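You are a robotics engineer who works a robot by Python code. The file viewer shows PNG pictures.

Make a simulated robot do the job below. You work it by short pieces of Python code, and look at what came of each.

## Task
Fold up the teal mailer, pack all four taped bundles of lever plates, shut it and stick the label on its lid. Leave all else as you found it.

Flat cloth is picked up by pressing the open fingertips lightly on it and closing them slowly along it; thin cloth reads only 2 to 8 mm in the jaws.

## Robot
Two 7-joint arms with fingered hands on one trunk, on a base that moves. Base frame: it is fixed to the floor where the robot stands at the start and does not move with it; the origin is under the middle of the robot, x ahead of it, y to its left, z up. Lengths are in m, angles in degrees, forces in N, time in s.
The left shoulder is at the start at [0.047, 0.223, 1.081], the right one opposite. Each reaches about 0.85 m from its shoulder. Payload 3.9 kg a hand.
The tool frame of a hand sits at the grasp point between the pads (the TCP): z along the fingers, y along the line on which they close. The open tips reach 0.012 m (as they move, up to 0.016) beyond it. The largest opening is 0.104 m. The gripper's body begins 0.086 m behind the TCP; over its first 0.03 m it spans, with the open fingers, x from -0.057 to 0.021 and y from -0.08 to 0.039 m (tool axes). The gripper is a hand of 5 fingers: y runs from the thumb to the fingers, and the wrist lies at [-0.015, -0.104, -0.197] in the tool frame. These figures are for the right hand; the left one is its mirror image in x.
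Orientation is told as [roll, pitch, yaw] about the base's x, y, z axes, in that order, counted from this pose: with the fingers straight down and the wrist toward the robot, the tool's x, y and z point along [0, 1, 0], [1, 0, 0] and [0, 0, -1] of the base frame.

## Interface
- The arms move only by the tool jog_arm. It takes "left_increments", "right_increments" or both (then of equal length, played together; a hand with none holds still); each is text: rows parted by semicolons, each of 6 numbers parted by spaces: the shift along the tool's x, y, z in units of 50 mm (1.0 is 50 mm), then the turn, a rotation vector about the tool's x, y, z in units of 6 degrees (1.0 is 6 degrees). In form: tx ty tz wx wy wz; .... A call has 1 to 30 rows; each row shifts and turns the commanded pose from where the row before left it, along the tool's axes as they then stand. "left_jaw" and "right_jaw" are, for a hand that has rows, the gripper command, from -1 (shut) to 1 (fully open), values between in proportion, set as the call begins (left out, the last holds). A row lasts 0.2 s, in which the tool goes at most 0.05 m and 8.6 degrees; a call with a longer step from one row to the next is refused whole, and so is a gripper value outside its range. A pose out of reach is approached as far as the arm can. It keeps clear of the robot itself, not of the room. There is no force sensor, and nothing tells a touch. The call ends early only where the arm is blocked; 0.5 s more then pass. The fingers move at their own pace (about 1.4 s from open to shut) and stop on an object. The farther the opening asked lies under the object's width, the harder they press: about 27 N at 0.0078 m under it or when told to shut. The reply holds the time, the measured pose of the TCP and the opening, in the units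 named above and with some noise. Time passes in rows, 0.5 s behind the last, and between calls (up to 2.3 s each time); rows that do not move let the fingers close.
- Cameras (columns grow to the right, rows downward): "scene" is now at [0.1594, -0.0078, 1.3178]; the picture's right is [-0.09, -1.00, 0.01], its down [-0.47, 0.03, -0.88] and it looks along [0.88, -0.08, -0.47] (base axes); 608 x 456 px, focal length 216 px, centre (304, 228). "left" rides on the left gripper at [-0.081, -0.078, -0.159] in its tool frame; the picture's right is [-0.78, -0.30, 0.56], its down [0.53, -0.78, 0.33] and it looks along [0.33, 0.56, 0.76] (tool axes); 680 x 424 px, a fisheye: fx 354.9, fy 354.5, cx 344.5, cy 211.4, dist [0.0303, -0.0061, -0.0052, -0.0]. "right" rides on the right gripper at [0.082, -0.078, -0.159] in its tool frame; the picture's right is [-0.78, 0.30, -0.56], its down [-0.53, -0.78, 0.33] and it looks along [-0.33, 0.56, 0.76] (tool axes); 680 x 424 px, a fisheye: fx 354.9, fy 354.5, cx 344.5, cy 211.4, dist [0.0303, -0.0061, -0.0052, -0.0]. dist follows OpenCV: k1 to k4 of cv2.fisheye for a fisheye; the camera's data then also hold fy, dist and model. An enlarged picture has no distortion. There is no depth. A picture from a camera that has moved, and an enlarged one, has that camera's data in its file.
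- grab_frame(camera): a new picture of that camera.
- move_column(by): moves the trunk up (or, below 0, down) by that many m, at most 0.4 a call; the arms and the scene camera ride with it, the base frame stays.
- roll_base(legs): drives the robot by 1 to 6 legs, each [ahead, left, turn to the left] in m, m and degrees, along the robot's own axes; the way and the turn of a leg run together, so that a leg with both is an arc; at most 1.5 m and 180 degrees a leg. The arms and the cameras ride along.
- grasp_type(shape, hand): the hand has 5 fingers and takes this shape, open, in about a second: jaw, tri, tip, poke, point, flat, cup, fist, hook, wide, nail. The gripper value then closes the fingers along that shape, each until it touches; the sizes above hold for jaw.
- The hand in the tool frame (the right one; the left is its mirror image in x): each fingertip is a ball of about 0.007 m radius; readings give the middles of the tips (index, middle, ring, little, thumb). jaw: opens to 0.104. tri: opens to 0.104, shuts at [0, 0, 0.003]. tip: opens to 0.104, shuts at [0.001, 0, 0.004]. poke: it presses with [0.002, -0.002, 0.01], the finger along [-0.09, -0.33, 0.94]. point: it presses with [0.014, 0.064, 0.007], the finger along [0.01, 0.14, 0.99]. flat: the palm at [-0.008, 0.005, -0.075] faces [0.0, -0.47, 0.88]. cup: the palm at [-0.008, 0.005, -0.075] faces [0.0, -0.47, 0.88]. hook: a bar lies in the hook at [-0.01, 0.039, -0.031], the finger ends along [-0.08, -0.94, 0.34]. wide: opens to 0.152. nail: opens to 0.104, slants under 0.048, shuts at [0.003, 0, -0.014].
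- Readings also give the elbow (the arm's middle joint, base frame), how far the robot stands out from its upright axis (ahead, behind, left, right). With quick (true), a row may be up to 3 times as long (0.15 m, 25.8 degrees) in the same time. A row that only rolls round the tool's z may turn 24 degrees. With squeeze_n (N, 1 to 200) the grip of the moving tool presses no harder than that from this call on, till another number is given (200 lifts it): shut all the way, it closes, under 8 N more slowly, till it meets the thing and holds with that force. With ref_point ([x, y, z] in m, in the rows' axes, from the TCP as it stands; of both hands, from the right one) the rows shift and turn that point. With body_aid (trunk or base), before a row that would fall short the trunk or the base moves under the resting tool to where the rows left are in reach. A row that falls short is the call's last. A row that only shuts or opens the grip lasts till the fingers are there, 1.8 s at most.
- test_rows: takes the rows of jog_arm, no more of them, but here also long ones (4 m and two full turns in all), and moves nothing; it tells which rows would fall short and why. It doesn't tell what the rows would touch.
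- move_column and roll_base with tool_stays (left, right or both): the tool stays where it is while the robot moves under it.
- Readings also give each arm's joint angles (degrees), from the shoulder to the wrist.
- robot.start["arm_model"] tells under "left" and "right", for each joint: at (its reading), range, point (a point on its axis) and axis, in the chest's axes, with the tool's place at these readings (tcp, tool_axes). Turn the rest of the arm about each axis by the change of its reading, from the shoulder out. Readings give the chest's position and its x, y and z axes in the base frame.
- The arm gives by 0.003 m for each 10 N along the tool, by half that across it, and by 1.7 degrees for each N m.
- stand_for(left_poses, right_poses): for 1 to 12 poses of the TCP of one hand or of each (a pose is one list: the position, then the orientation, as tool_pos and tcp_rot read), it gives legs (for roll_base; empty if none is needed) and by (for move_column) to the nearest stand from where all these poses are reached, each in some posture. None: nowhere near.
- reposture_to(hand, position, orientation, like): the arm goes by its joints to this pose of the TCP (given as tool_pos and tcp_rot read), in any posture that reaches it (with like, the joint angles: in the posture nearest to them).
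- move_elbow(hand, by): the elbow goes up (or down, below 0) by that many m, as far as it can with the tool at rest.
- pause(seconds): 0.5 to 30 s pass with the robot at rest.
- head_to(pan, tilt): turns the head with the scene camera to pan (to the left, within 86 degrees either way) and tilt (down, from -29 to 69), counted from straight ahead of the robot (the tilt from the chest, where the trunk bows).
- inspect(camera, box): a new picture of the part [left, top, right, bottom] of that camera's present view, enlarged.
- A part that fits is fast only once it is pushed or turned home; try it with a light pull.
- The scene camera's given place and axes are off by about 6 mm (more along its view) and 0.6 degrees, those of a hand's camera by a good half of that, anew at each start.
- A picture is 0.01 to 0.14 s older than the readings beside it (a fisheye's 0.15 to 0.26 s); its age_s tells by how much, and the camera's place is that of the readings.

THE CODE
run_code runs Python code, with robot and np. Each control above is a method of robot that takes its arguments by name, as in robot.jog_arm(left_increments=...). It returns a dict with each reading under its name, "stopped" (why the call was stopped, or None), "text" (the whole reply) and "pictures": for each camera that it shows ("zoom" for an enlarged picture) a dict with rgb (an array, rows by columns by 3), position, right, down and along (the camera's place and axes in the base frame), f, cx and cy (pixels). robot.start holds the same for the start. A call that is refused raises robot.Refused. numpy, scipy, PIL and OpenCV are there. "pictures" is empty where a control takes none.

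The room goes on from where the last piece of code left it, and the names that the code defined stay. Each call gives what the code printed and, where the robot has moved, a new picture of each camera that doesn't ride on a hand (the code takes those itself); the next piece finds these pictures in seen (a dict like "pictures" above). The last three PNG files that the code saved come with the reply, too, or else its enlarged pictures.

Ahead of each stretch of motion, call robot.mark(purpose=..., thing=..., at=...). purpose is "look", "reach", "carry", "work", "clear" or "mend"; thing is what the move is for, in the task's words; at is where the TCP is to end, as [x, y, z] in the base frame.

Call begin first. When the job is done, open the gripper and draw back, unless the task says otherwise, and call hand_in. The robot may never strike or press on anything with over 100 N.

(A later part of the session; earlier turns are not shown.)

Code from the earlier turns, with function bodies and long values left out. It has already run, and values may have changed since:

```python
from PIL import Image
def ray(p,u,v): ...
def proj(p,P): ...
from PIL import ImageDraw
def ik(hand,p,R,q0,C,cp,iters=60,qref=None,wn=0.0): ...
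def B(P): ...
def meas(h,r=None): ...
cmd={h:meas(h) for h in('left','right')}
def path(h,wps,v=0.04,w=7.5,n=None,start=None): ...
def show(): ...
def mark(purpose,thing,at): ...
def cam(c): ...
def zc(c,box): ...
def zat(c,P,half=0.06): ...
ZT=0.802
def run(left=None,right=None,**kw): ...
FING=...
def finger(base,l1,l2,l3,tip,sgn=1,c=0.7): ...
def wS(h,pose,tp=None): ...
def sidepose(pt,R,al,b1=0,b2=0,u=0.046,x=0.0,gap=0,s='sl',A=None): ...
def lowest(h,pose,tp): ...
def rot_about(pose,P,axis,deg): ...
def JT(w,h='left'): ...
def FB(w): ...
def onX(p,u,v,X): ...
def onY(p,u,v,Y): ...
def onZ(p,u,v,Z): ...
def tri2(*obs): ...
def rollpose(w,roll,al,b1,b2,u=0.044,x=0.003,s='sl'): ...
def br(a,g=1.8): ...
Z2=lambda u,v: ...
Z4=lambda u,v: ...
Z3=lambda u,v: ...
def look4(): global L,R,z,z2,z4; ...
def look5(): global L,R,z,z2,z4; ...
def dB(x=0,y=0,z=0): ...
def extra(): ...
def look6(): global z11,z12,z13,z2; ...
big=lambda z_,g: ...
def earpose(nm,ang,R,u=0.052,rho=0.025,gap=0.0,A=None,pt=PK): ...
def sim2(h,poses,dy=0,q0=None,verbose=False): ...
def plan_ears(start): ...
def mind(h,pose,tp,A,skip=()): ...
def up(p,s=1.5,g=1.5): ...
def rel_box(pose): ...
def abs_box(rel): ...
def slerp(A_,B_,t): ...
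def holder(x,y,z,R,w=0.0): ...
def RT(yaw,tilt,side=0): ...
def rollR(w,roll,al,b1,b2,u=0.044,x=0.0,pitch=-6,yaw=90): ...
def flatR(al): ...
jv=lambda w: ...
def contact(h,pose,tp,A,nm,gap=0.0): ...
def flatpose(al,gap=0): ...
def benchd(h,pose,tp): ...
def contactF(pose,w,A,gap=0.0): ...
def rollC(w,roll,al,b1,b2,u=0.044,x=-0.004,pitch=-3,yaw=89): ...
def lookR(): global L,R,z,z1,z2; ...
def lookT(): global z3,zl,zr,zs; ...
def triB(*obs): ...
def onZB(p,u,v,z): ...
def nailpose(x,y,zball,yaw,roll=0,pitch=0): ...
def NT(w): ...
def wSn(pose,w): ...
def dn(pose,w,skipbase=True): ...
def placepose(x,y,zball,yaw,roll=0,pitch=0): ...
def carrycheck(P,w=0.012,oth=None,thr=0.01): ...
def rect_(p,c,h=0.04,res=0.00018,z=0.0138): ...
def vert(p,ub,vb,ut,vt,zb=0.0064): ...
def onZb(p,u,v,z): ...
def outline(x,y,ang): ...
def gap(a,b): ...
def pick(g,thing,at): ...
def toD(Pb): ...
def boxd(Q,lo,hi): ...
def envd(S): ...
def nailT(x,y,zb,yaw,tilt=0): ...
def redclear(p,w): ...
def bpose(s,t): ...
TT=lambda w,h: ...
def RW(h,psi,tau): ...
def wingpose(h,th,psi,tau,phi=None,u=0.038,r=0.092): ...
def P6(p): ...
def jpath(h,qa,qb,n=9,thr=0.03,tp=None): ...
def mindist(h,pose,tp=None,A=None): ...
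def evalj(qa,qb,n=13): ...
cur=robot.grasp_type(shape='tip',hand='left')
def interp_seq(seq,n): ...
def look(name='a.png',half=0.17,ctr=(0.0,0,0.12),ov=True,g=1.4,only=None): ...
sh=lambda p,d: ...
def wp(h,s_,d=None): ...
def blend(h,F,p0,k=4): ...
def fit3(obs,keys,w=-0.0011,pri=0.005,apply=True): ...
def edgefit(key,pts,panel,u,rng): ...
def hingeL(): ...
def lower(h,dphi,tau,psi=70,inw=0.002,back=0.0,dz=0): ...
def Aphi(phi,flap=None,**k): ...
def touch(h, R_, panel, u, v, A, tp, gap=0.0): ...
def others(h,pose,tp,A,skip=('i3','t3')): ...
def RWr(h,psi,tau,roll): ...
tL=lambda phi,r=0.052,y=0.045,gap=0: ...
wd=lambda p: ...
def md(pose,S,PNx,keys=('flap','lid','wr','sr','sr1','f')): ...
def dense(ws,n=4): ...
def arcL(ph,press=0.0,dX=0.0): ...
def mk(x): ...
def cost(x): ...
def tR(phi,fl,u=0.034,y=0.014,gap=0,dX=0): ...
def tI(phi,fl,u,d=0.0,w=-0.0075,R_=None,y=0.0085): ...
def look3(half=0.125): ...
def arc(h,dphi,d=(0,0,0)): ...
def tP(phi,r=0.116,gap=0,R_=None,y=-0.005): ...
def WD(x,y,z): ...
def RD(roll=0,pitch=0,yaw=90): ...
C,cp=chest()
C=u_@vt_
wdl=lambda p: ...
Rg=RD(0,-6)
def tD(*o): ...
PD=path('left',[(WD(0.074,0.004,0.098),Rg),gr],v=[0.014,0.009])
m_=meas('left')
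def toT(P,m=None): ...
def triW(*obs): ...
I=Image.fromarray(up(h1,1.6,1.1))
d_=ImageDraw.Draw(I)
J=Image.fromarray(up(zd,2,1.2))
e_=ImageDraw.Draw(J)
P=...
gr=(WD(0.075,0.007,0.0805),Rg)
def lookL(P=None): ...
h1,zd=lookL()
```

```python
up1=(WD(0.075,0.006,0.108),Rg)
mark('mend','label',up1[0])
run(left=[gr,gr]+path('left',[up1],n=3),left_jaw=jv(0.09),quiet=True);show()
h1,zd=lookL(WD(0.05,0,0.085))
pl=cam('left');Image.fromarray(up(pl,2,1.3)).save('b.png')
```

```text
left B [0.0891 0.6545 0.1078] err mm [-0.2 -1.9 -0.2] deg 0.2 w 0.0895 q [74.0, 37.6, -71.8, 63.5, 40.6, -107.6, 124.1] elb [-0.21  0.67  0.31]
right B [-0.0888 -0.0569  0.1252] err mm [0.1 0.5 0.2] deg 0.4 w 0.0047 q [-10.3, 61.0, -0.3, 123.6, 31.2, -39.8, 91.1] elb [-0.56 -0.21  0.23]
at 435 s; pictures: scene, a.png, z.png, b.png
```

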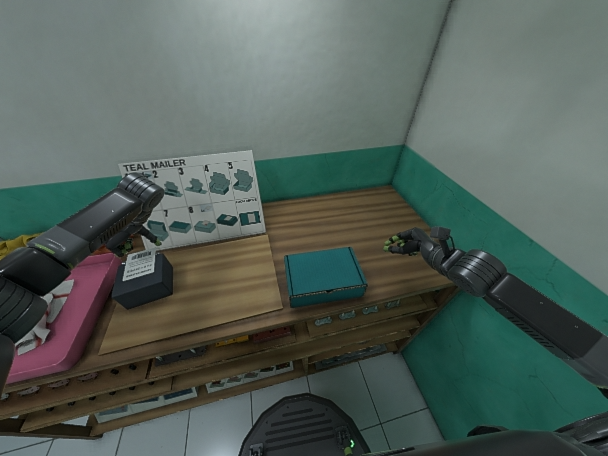

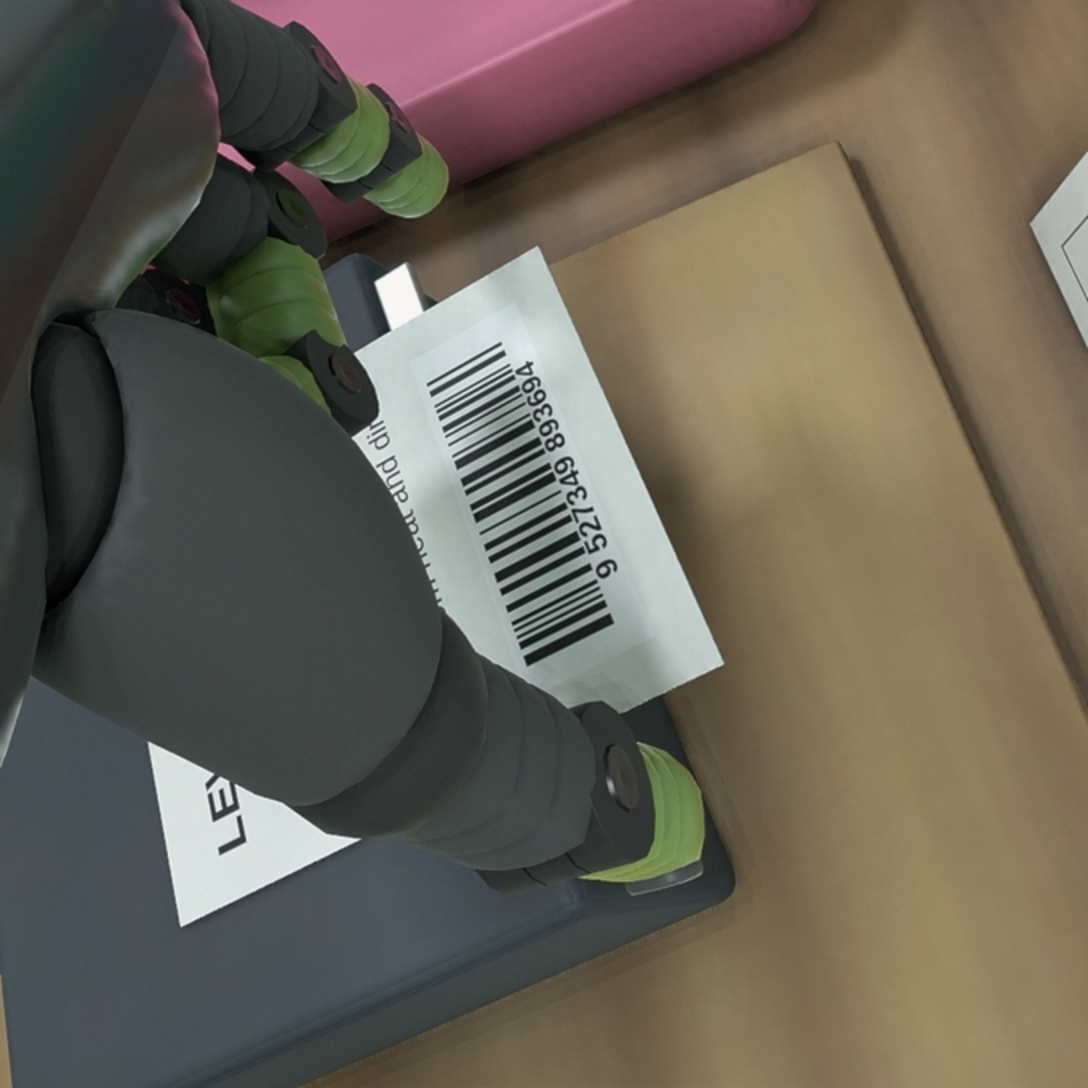

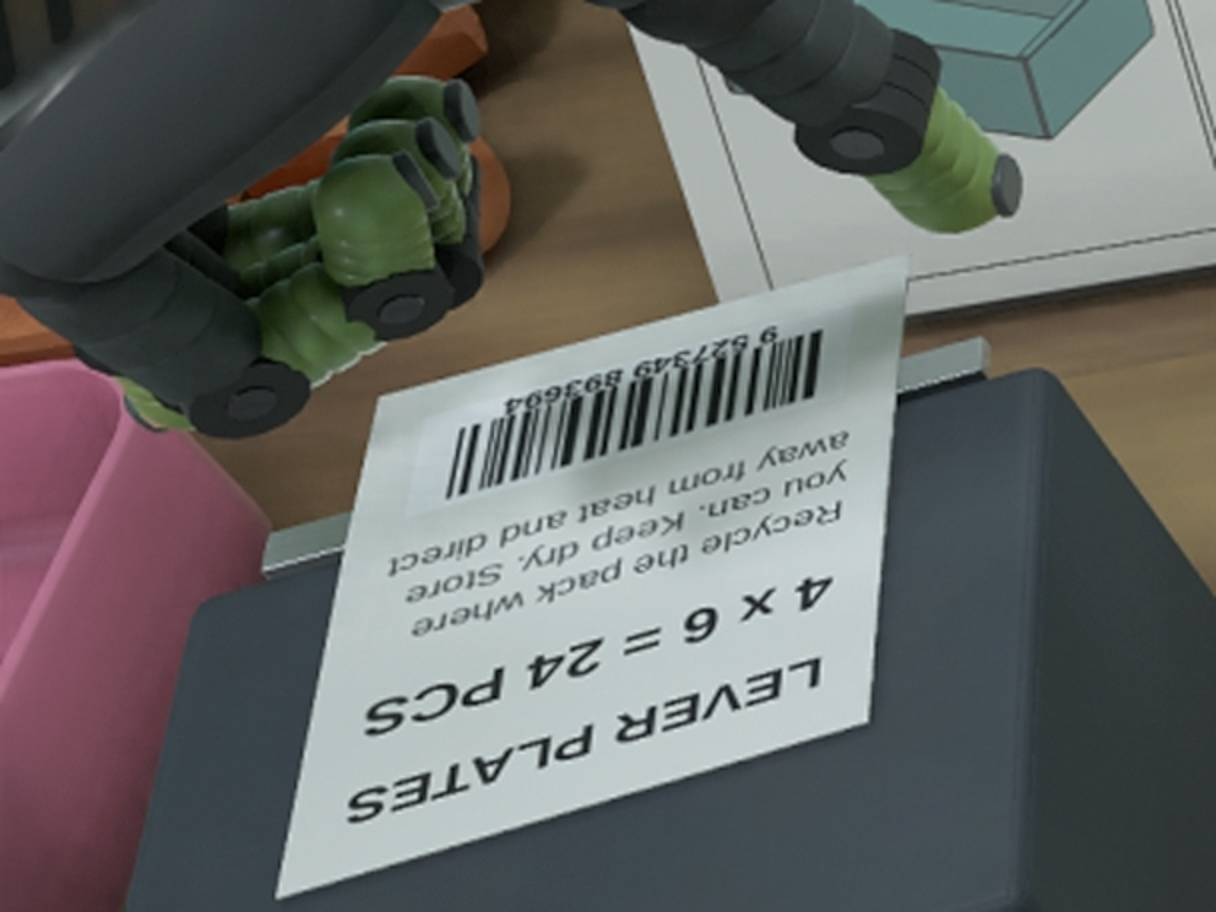

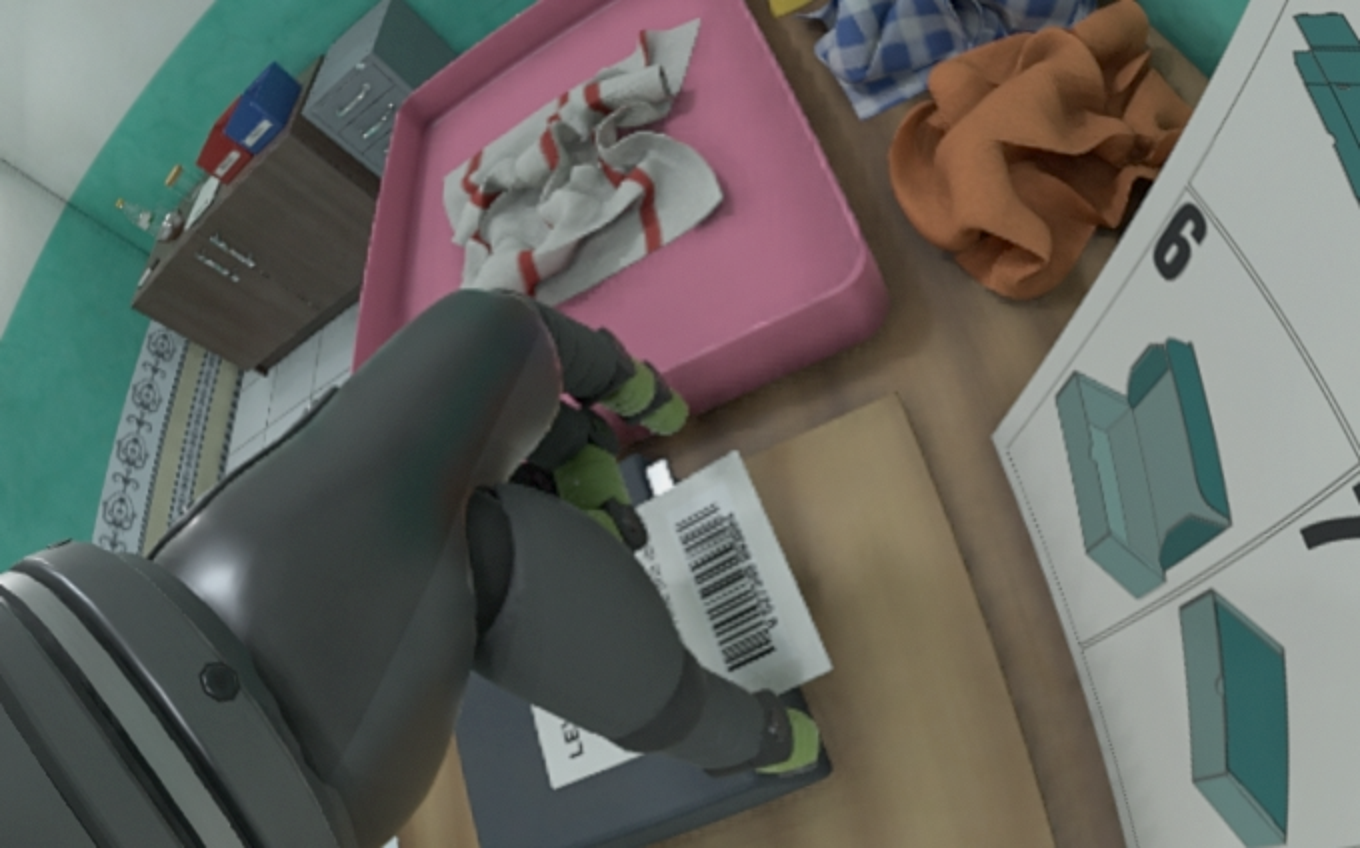

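```python
sc=zc('scene',[105,140,185,260]);Image.fromarray(up(sc,1.5,1.1)).save('a.png')
def onz(p,u,v,zz):
    o,d=ray(p,u,v);return B(o+(ZT+zz-o[2])/d[2]*d)
print('card foot left (hand)',onz(pl,992/2,437/2,0.002).round(4),'foot further right',onz(pl,1142/2,846/2,0.002).round(4))
S_=cam('scene')
print('foot left (scene)',onz(S_,144,249,0.002).round(3),'foot right',onz(S_,265,231.5,0.002).round(3))
print('panel corner',triB((pl,1190/2,186/2),(S_,134.5,212.5)))
for w in(0.028,0.0):
    tp=TT(w,'right')
    print(w,'index',np.round(finger(*FING[0],tp[0]),3).tolist(),'thumb',np.round(finger((0.006,-0.03,-0.112),0.058,0.036,0.024,tp[4],-1,1.0),3).tolist())
print('middle',np.round(finger(*FING[1],tp[1]),3).tolist())
def scoop(ix,iz,pitch,w,y=0.003):
    R_=RD(0,pitch,0);return (WD(ix,y,iz)-R_@TT(w,'left')[0],R_)
for pitch in(18,24,30):
    for w in(0.02,0.03,0.04):
        p_=scoop(0.098,0.071,pitch,w);tb=toD(B(p_[0]+p_[1]@TT(w,'left')[4]))[0]
        q,e,el=ik('left',p_[0],p_[1],cur['left_joint angles'],C,cp,iters=150)
        print(pitch,w,'thumb',tb.round(3),envd(wS('left',p_,TT(w,'left'))),q.round(),round(e,4))
```

```text
card foot left (hand) [0.1735 0.7    0.002 ] foot further right [0.1776 0.5347 0.002 ]
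foot left (scene) [0.19  0.707 0.002] foot right [0.175 0.28  0.002]
panel corner (array([0.2426, 0.69  , 0.1247]), [1.3, 1.3])
0.028 index [[0.008, 0.034, -0.079], [0.005, 0.026, -0.038], [0.002, 0.022, -0.013], [0.001, 0.019, 0.004]] thumb [[0.006, -0.03, -0.112], [0.003, -0.036, -0.054], [0.001, -0.031, -0.019], [-0.0, -0.021, 0.003]]
0.0 index [[0.008, 0.034, -0.079], [0.005, 0.02, -0.039], [0.002, 0.012, -0.016], [0.001, 0.005, 0.004]] thumb [[0.006, -0.03, -0.112], [0.003, -0.024, -0.054], [0.001, -0.016, -0.019], [-0.0, -0.007, 0.003]]
middle [[-0.011, 0.035, -0.079], [-0.01, 0.034, -0.032], [-0.009, 0.005, -0.032], [-0.009, -0.004, -0.048]]
18 0.02 thumb [0.068 0.004 0.081] {'disp': (8, 't3'), 'bar': (0, 't3'), 'label': (-7, 't3'), 'card': (39, 'palm')} [ 73.  48. -72.  59.  70. -70.  25.] 0.0
18 0.03 thumb [0.058 0.004 0.084] {'disp': (1, 't3'), 'bar': (-3, 't3'), 'label': (-5, 't3'), 'card': (44, 'palm')} [ 73.  49. -72.  61.  69. -70.  26.] 0.0
18 0.04 thumb [0.049 0.004 0.088] {'disp': (3, 't3'), 'bar': (2, 't3'), 'label': (-1, 't3'), 'card': (49, 'palm')} [ 73.  50. -72.  63.  69. -70.  27.] 0.0
24 0.02 thumb [0.069 0.004 0.084] {'disp': (10, 't3'), 'bar': (2, 't3'), 'label': (-5, 't3'), 'card': (31, 'palm')} [ 75.  42. -71.  48.  72. -75.  19.] 0.0001
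24 0.03 thumb [0.06  0.004 0.089] {'disp': (6, 't3'), 'bar': (2, 't3'), 'label': (0, 't3'), 'card': (36, 'palm')} [ 75.  44. -71.  51.  72. -76.  20.] 0.0001
24 0.04 thumb [0.051 0.004 0.093] {'disp': (8, 't3'), 'bar': (6, 't3'), 'label': (4, 't3'), 'card': (41, 'palm')} [ 75.  45. -71.  53.  72. -76.  21.] 0.0
30 0.02 thumb [0.071 0.004 0.087] {'disp': (13, 't3'), 'bar': (5, 't3'), 'label': (-2, 't3'), 'card': (23, 'palm')} [ 78.  35. -69.  33.  72. -80.  11.] 0.0001
30 0.03 thumb [0.062 0.004 0.092] {'disp': (10, 't3'), 'bar': (5, 't3'), 'label': (3, 't3'), 'card': (28, 'palm')} [ 77.  37. -70.  36.  72. -81.  12.] 0.0
30 0.04 thumb [0.053 0.004 0.097] {'disp': (13, 't3'), 'bar': (10, 't3'), 'label': (7, 'i3'), 'card': (32, 'palm')} [ 77.  38. -70.  40.  72. -81.  14.] 0.0
at 435 s; pictures: a.png
```

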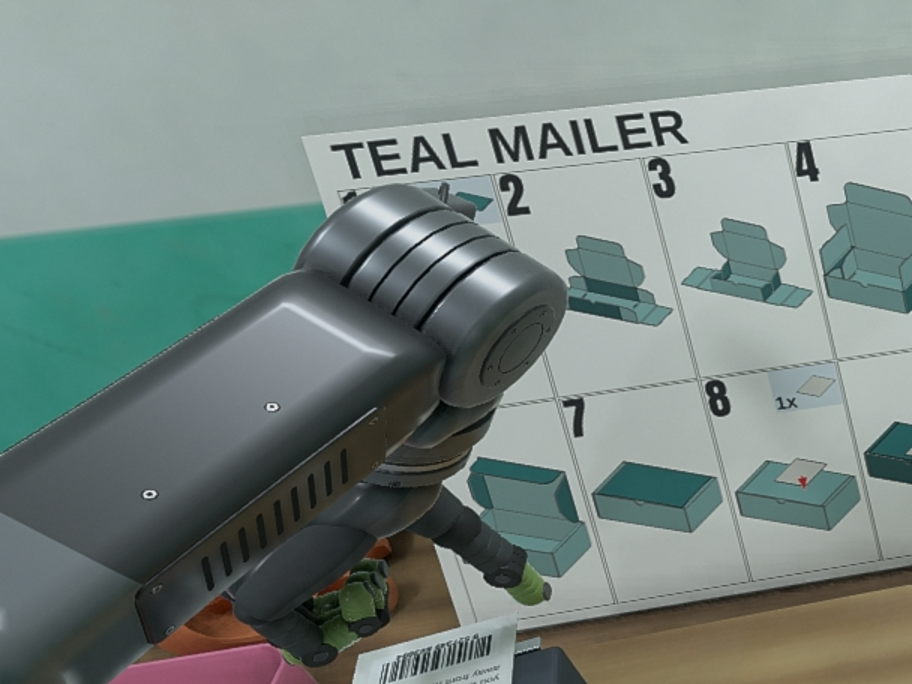

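```python
W34=0.034;T34=TT(W34,'left')
def scoop(ix,iz,pitch=30,w=W34,y=0.003):
    R_=RD(0,pitch,0);return (WD(ix,y,iz)-R_@TT(w,'left')[0],R_)
s0=scoop(0.101,0.097);s1=scoop(0.0995,0.069)
PS=path('left',[(WD(0.074,0.005,0.120),slerp(Rg,s0[1],0.35)),(WD(0.077,0.004,0.118),slerp(Rg,s0[1],0.8)),s0,s1],v=[0.02,0.02,0.02,0.011])
for p_ in PS[::2]+[PS[-1]]: print(toD(B(p_[0]))[0].round(3),envd(wS('left',p_,T34)))
run(left=PS+[scoop(0.0855,0.066),scoop(0.0835,0.08),scoop(0.094,0.078),scoop(0.06,0.16)],test=True)
```

```text
[0.075 0.006 0.11 ] {'disp': (29, 't3'), 'bar': (23, 't3'), 'label': (17, 'i3'), 'card': (52, 'cam')}
[0.074 0.005 0.117] {'disp': (33, 't3'), 'bar': (29, 't3'), 'label': (23, 'i3'), 'card': (62, 'cam')}
[0.074 0.005 0.12 ] {'disp': (37, 't3'), 'bar': (34, 't3'), 'label': (24, 'i3'), 'card': (71, 'cam')}
[0.074 0.005 0.12 ] {'disp': (38, 't3'), 'bar': (35, 'i3'), 'label': (22, 'i3'), 'card': (79, 'palm')}
[0.075 0.005 0.119] {'disp': (39, 't3'), 'bar': (35, 'i3'), 'label': (21, 'i3'), 'card': (65, 'palm')}
[0.077 0.004 0.118] {'disp': (40, 't3'), 'bar': (36, 'i3'), 'label': (19, 'i3'), 'card': (52, 'palm')}
[0.082 0.004 0.114] {'disp': (39, 't3'), 'bar': (36, 't3'), 'label': (16, 'i3'), 'card': (38, 'palm')}
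[0.084 0.004 0.102] {'disp': (28, 't3'), 'bar': (25, 't3'), 'label': (9, 'i3'), 'card': (31, 'palm')}
[0.082 0.004 0.083] {'disp': (9, 't3'), 'bar': (5, 't3'), 'label': (3, 't3'), 'card': (28, 'palm')}
[0.082 0.004 0.083] {'disp': (9, 't3'), 'bar': (5, 't3'), 'label': (3, 't3'), 'card': (28, 'palm')}
left n 22 end q [ 81.  48. -66.  60.  73. -93.  23.] maxerr 0.0002 q6min -106.0 elbow Y min 0.668 z min 0.311
every row is in reach
left fingertips at the last pose, as now bent (base frame): [[0.67, 0.708, 0.946], [0.645, 0.707, 1.018], [0.64, 0.722, 1.027], [0.638, 0.733, 1.033], [0.588, 0.671, 0.999]]
at 435 s; pictures: scene
```

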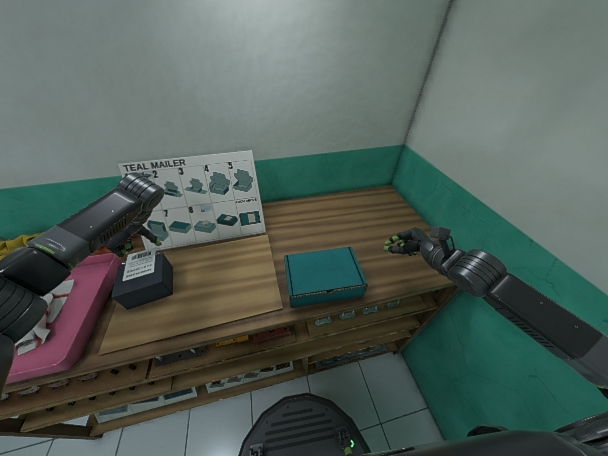

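```python
mark('reach','label',s1[0])
run(left=PS,left_jaw=jv(W34),squeeze_n=10,quiet=True);show();print(cur['left_fingertips'])
h1=zc('left',[270,200,450,380]);Image.fromarray(up(h1,1.6,1.3)).save('a.png')
zd=zat('scene',WD(0.05,0,0.085),0.07);Image.fromarray(up(zd,2,1.2)).save('z.png')
```

```text
left B [0.0962 0.6545 0.0825] err mm [-0.6 -1.  -0.5] deg 0.2 w 0.0356 q [76.8, 37.9, -68.6, 39.3, 71.5, -81.7, 13.7] elb [-0.2   0.67  0.32]
right B [-0.0887 -0.0568  0.125 ] err mm [0.3 0.5 0. ] deg 0.2 w 0.0047 q [-10.3, 61.2, -0.2, 123.7, 31.3, -39.8, 91.2] elb [-0.56 -0.22  0.22]
[[-0.0007, 0.0234, 0.0045], [0.0091, -0.0034, -0.0472], [0.0256, -0.007, -0.0545], [0.036, -0.0083, -0.061], [-0.0001, -0.0252, 0.003]]
at 439 s; pictures: scene, a.png, z.png
```

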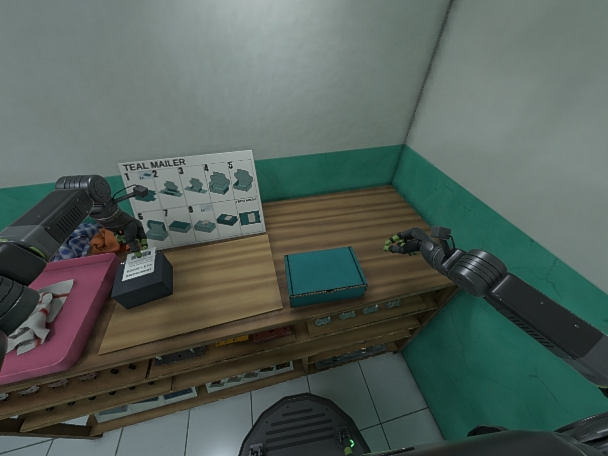

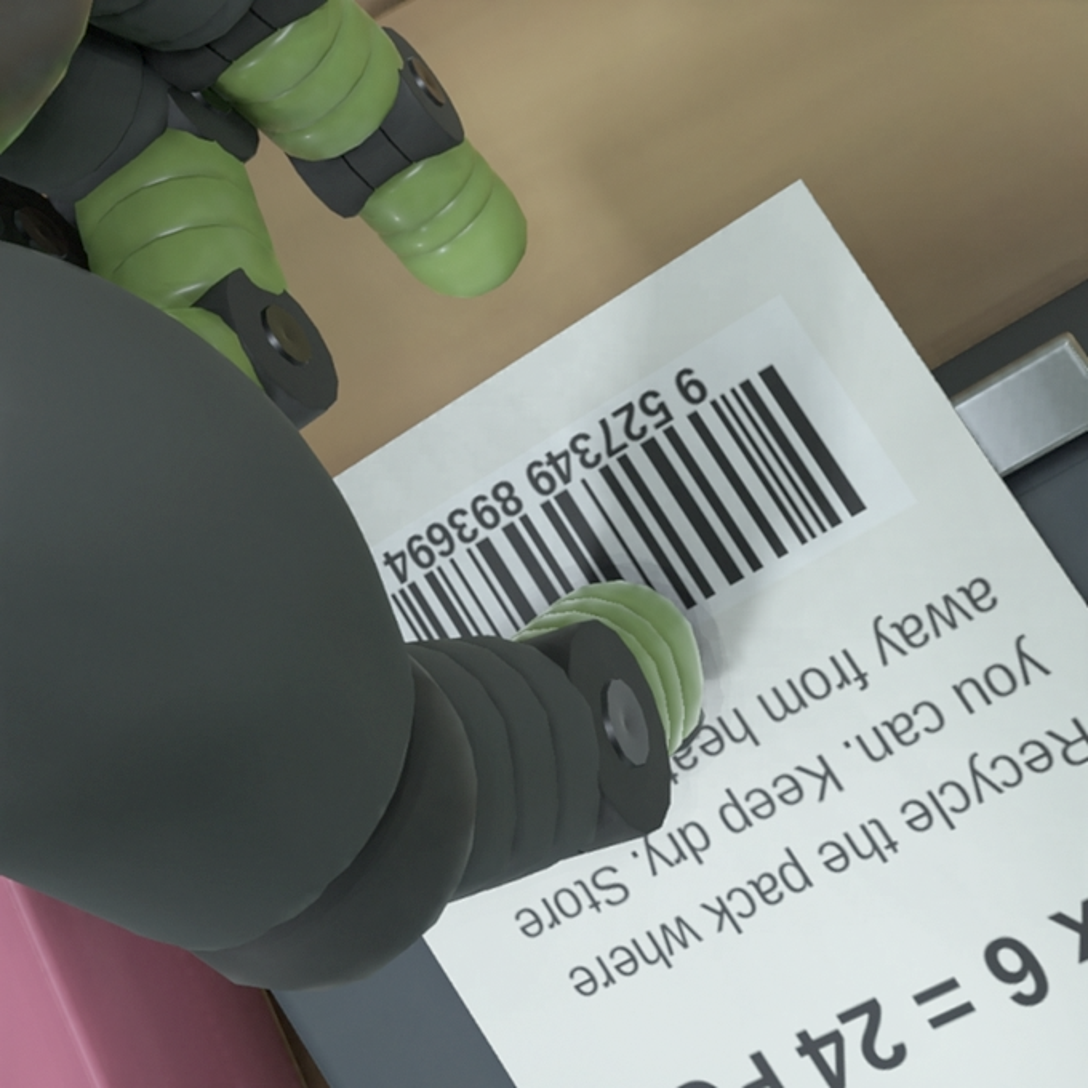

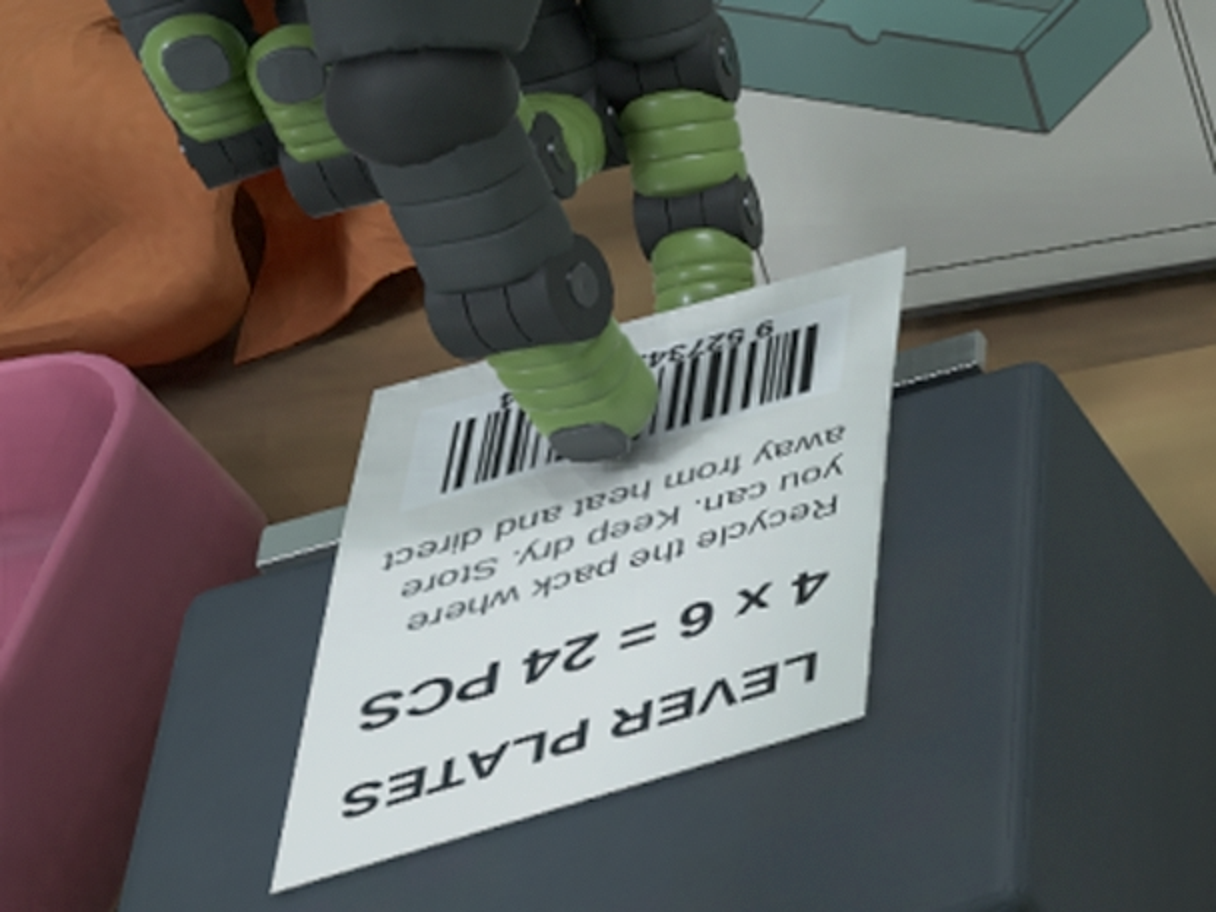

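```python
P=triW((zd,905/2,247/2),(h1,802/1.6,181/1.6));m_=meas('left')
print('corner D',toD(B(P))[0].round(4),[toD(B(m_[0]+m_[1]@np.array(cur['left_fingertips'][k])))[0].round(4) for k in(0,4)])
o,d=ray(h1,802/1.6,181/1.6);print('hand only',toD(B(o+(ZT+0.0797-o[2])/d[2]*d))[0].round(4))
PS2=[scoop(0.095,0.068),scoop(0.088,0.067),scoop(0.0845,0.069),scoop(0.083,0.075),scoop(0.0825,0.080)]
mark('reach','label',PS2[-1][0])
run(left=PS2,quiet=True);show()
h1=zc('left',[270,200,450,380]);Image.fromarray(up(h1,1.6,1.3)).save('a.png')
zd=zat('scene',WD(0.05,0,0.085),0.07);Image.fromarray(up(zd,2,1.2)).save('z.png')
```

```text
corner D [ 0.0861 -0.0353  0.0804] [array([0.0995, 0.0024, 0.0669]), array([0.0582, 0.0029, 0.0925])]
hand only [ 0.0858 -0.0338  0.0797]
left B [0.0805 0.6517 0.0941] err mm [ 0.5 -1.1  0.1] deg 0.2 w 0.0356 q [75.7, 42.5, -67.9, 49.0, 71.5, -83.9, 18.5] elb [-0.22  0.7   0.32]
right B [-0.0888 -0.0568  0.1251] err mm [0.2 0.6 0.1] deg 0.3 w 0.0047 q [-10.3, 61.2, -0.2, 123.7, 31.3, -39.8, 91.2] elb [-0.56 -0.22  0.22]
at 440 s; pictures: scene, a.png, z.png
```

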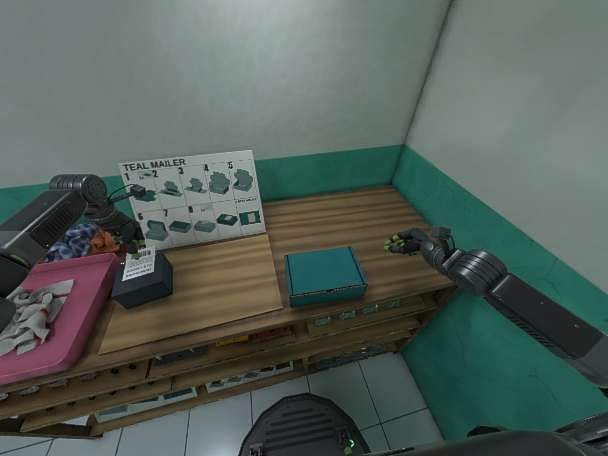

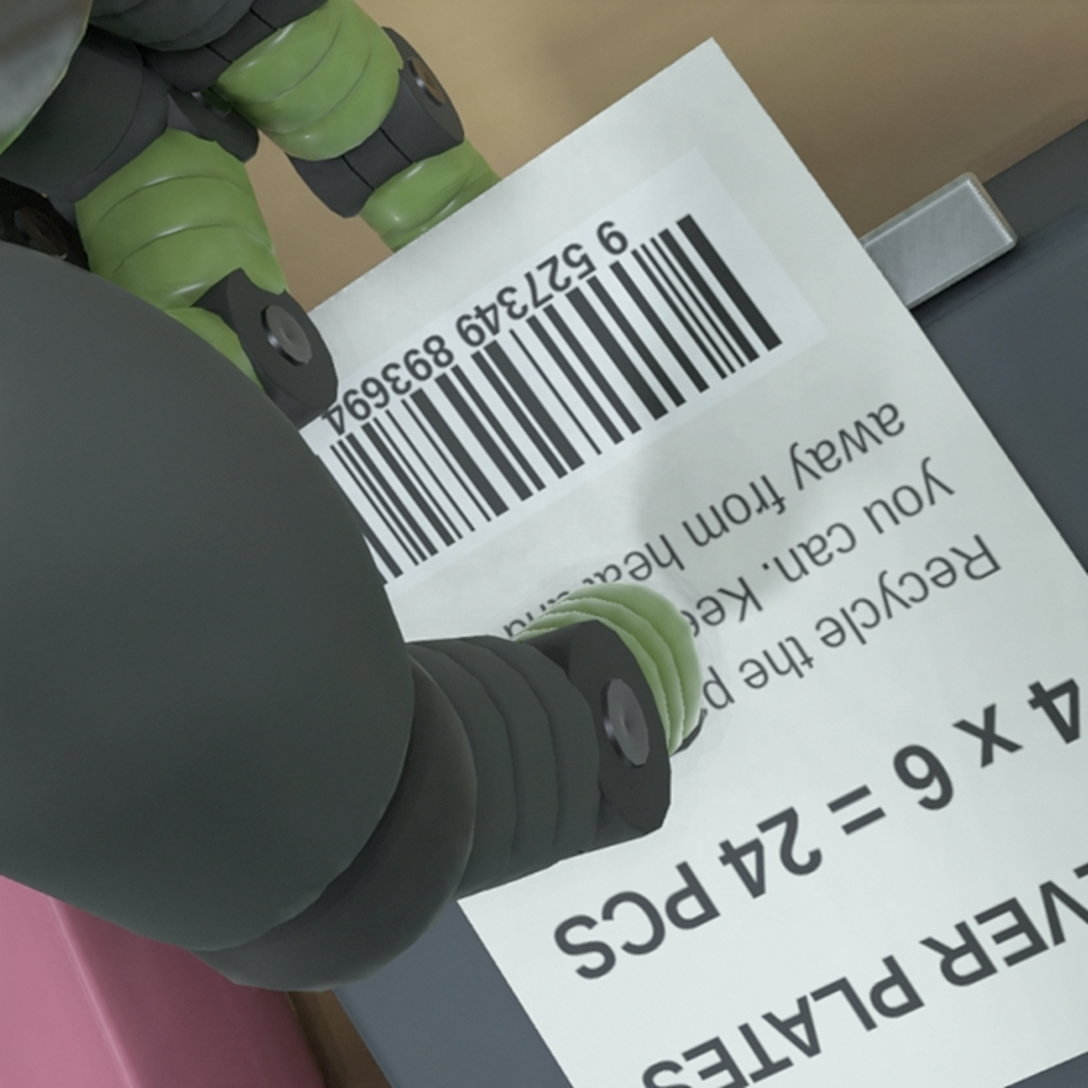

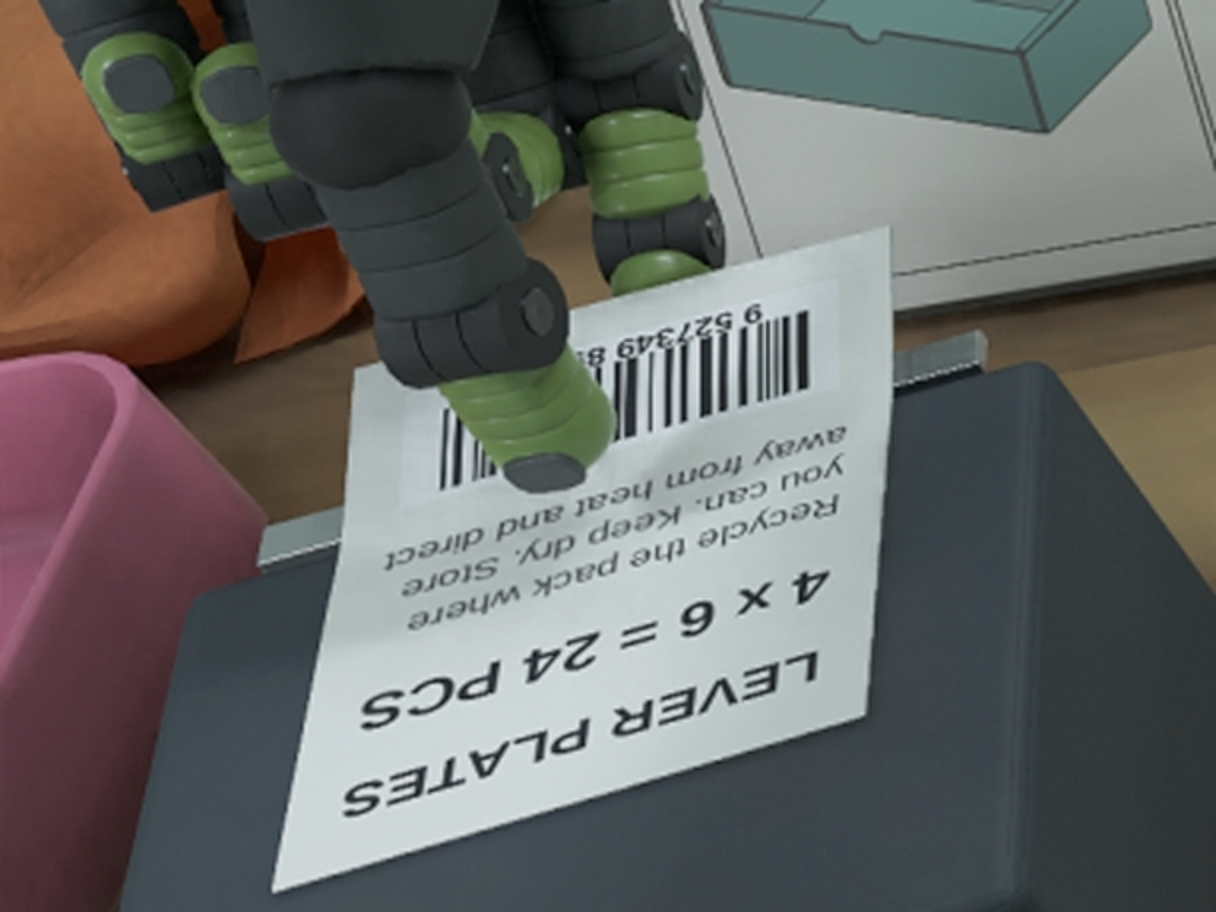

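```python
P=triW((zd,889/2,227/2),(h1,712/1.6,38/1.6));m_=meas('left')
print('corner D',toD(B(P))[0].round(4),'tool',toT(P).round(4),[toD(B(m_[0]+m_[1]@np.array(cur['left_fingertips'][k])))[0].round(4) for k in(0,4)])
for nm,a_,b_ in(('bar end top',(808,311),(692,215)),('bar end bottom',(808,389),(781,343)),('R of Recycle',(848,500),(1000,565))):
    print(nm,toD(B(triW((zd,a_[0]/2,a_[1]/2),(h1,b_[0]/1.6,b_[1]/1.6))))[0].round(4))
```

```text
corner D [ 0.085  -0.0355  0.0865] tool [-0.0383  0.0206 -0.0033] [array([0.0835, 0.0021, 0.0785]), array([0.0422, 0.0027, 0.1041])]
bar end top [ 0.0718 -0.024   0.0854]
bar end bottom [ 0.0568 -0.0239  0.0831]
R of Recycle [ 0.0291 -0.031   0.0843]
at 440 s; pictures: none, as the robot has not moved
```

```python
Rs=RD(0,30,0);pin=(WD(0.0728,0.0035,0.0908),Rs)
mark('reach','label',pin[0])
run(left=[(0.5*(cmd['left'][0]+pin[0]),Rs),pin],left_jaw=jv(0.016),squeeze_n=7,quiet=True)
run(left=[pin]*3,left_jaw=-1,squeeze_n=7,quiet=True);show();print(cur['left_fingertips'])
h1=zc('left',[270,180,470,380]);Image.fromarray(up(h1,1.6,1.3)).save('a.png')
zd=zat('scene',WD(0.05,0,0.085),0.07);Image.fromarray(up(zd,2,1.2)).save('z.png')
```

```text
left B [0.0861 0.6538 0.0907] err mm [-1.4  0.2 -0.1] deg 0.3 w 0.0019 q [76.3, 40.5, -67.9, 44.9, 71.3, -83.4, 16.4] elb [-0.21  0.69  0.32]
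right B [-0.0892 -0.057   0.1252] err mm [-0.3  0.4  0.2] deg 0.3 w 0.0047 q [-10.3, 61.2, -0.2, 123.7, 31.3, -39.8, 91.2] elb [-0.56 -0.22  0.22]
[[-0.0022, 0.003, 0.0033], [0.0089, -0.0038, -0.0562], [0.025, -0.0069, -0.0625], [0.0358, -0.0072, -0.0694], [-0.0007, -0.0096, 0.003]]
at 443 s; pictures: scene, a.png, z.png
```

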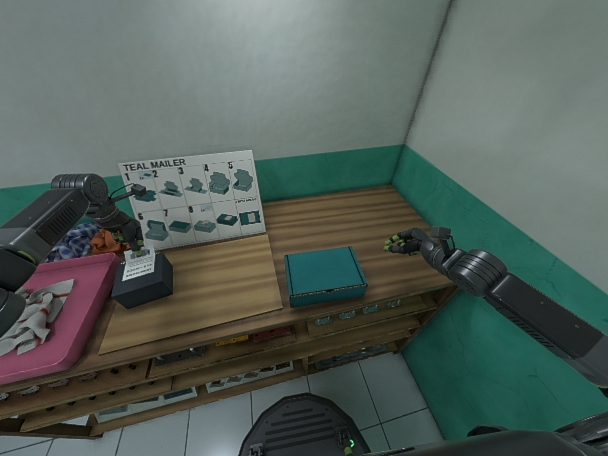

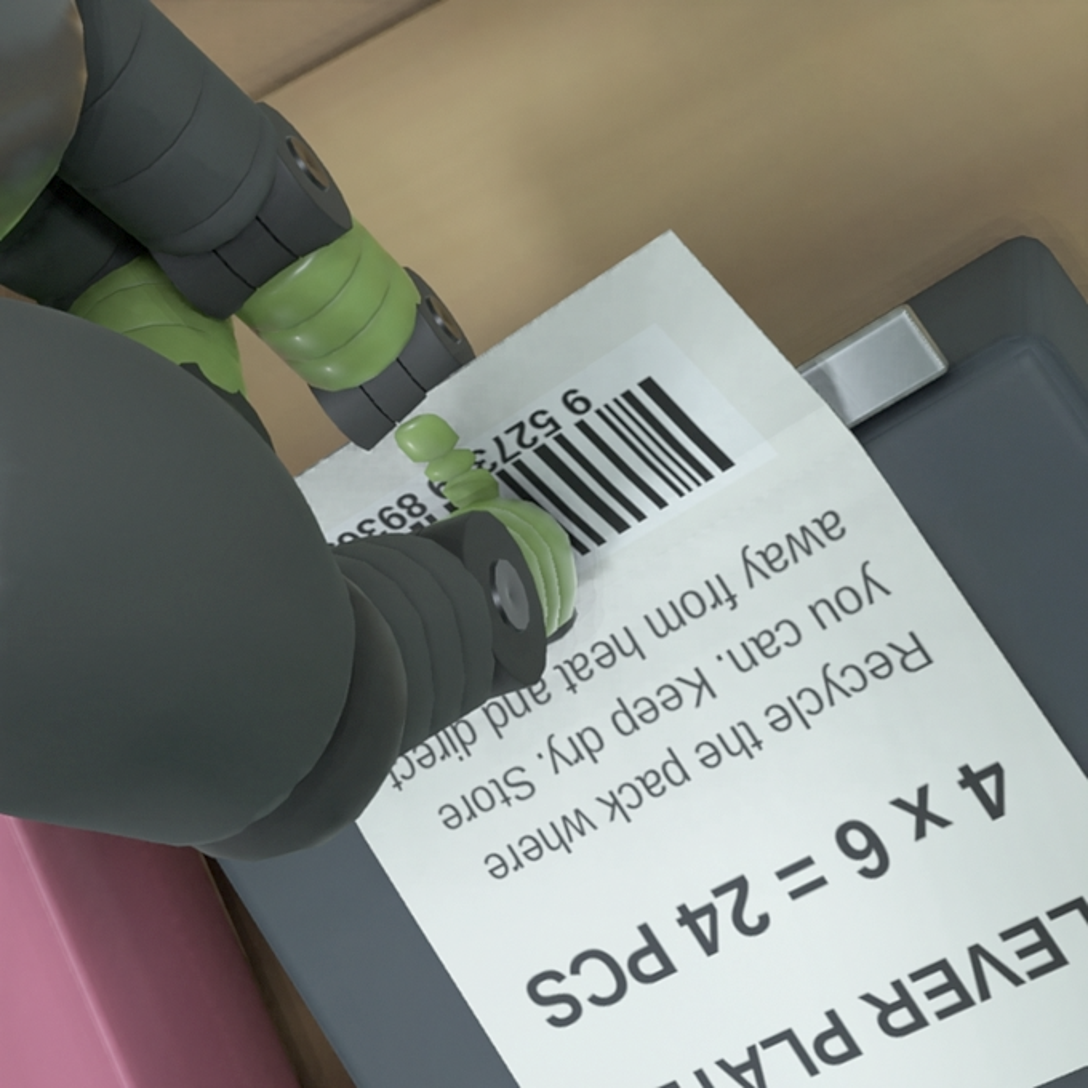

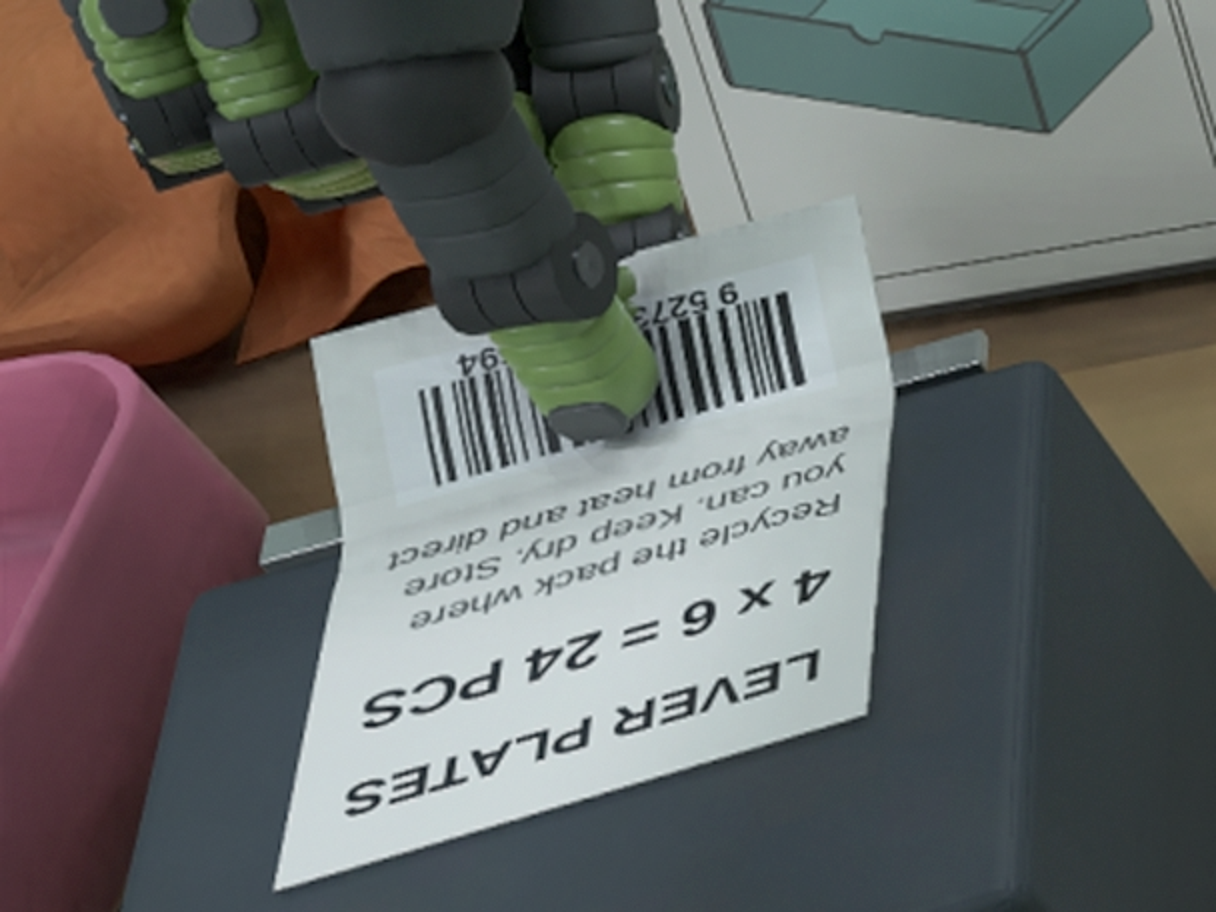

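```python
def dD(x,y,z): return WD(x,y,z)-WD(0,0,0)
p0=cmd['left'];pe=sh(p0,dD(-0.046,0,0.082))
mark('work','label',pe[0])
run(left=[sh(p0,dD(-0.002,0,0.003)),sh(p0,dD(-0.007,0,0.011)),sh(p0,dD(-0.013,0,0.02)),sh(p0,dD(-0.018,0,0.028)),sh(p0,dD(-0.021,0,0.032))],quiet=True);show();print(cur['left_fingertips'])
h1=zc('left',[270,180,500,410]);Image.fromarray(up(h1,1.6,1.3)).save('a.png')
zd=zat('scene',WD(0.04,0,0.1),0.08);Image.fromarray(up(zd,2,1.2)).save('z.png')
```

```text
left B [0.0667 0.6504 0.123 ] err mm [-0.1  0.1  0.2] deg 0.2 w 0.0 q [76.7, 46.0, -66.7, 56.6, 71.7, -87.9, 22.0] elb [-0.23  0.71  0.33]
right B [-0.089  -0.0568  0.1252] err mm [-0.   0.6  0.2] deg 0.3 w 0.0047 q [-10.3, 61.2, -0.2, 123.7, 31.4, -39.8, 91.2] elb [-0.56 -0.22  0.22]
[[-0.0021, 0.0044, 0.0042], [0.0087, -0.0024, -0.0584], [0.0257, -0.0036, -0.0645], [0.0368, -0.0047, -0.07], [0.0003, -0.0069, 0.0017]]
at 444 s; pictures: scene, a.png, z.png
```

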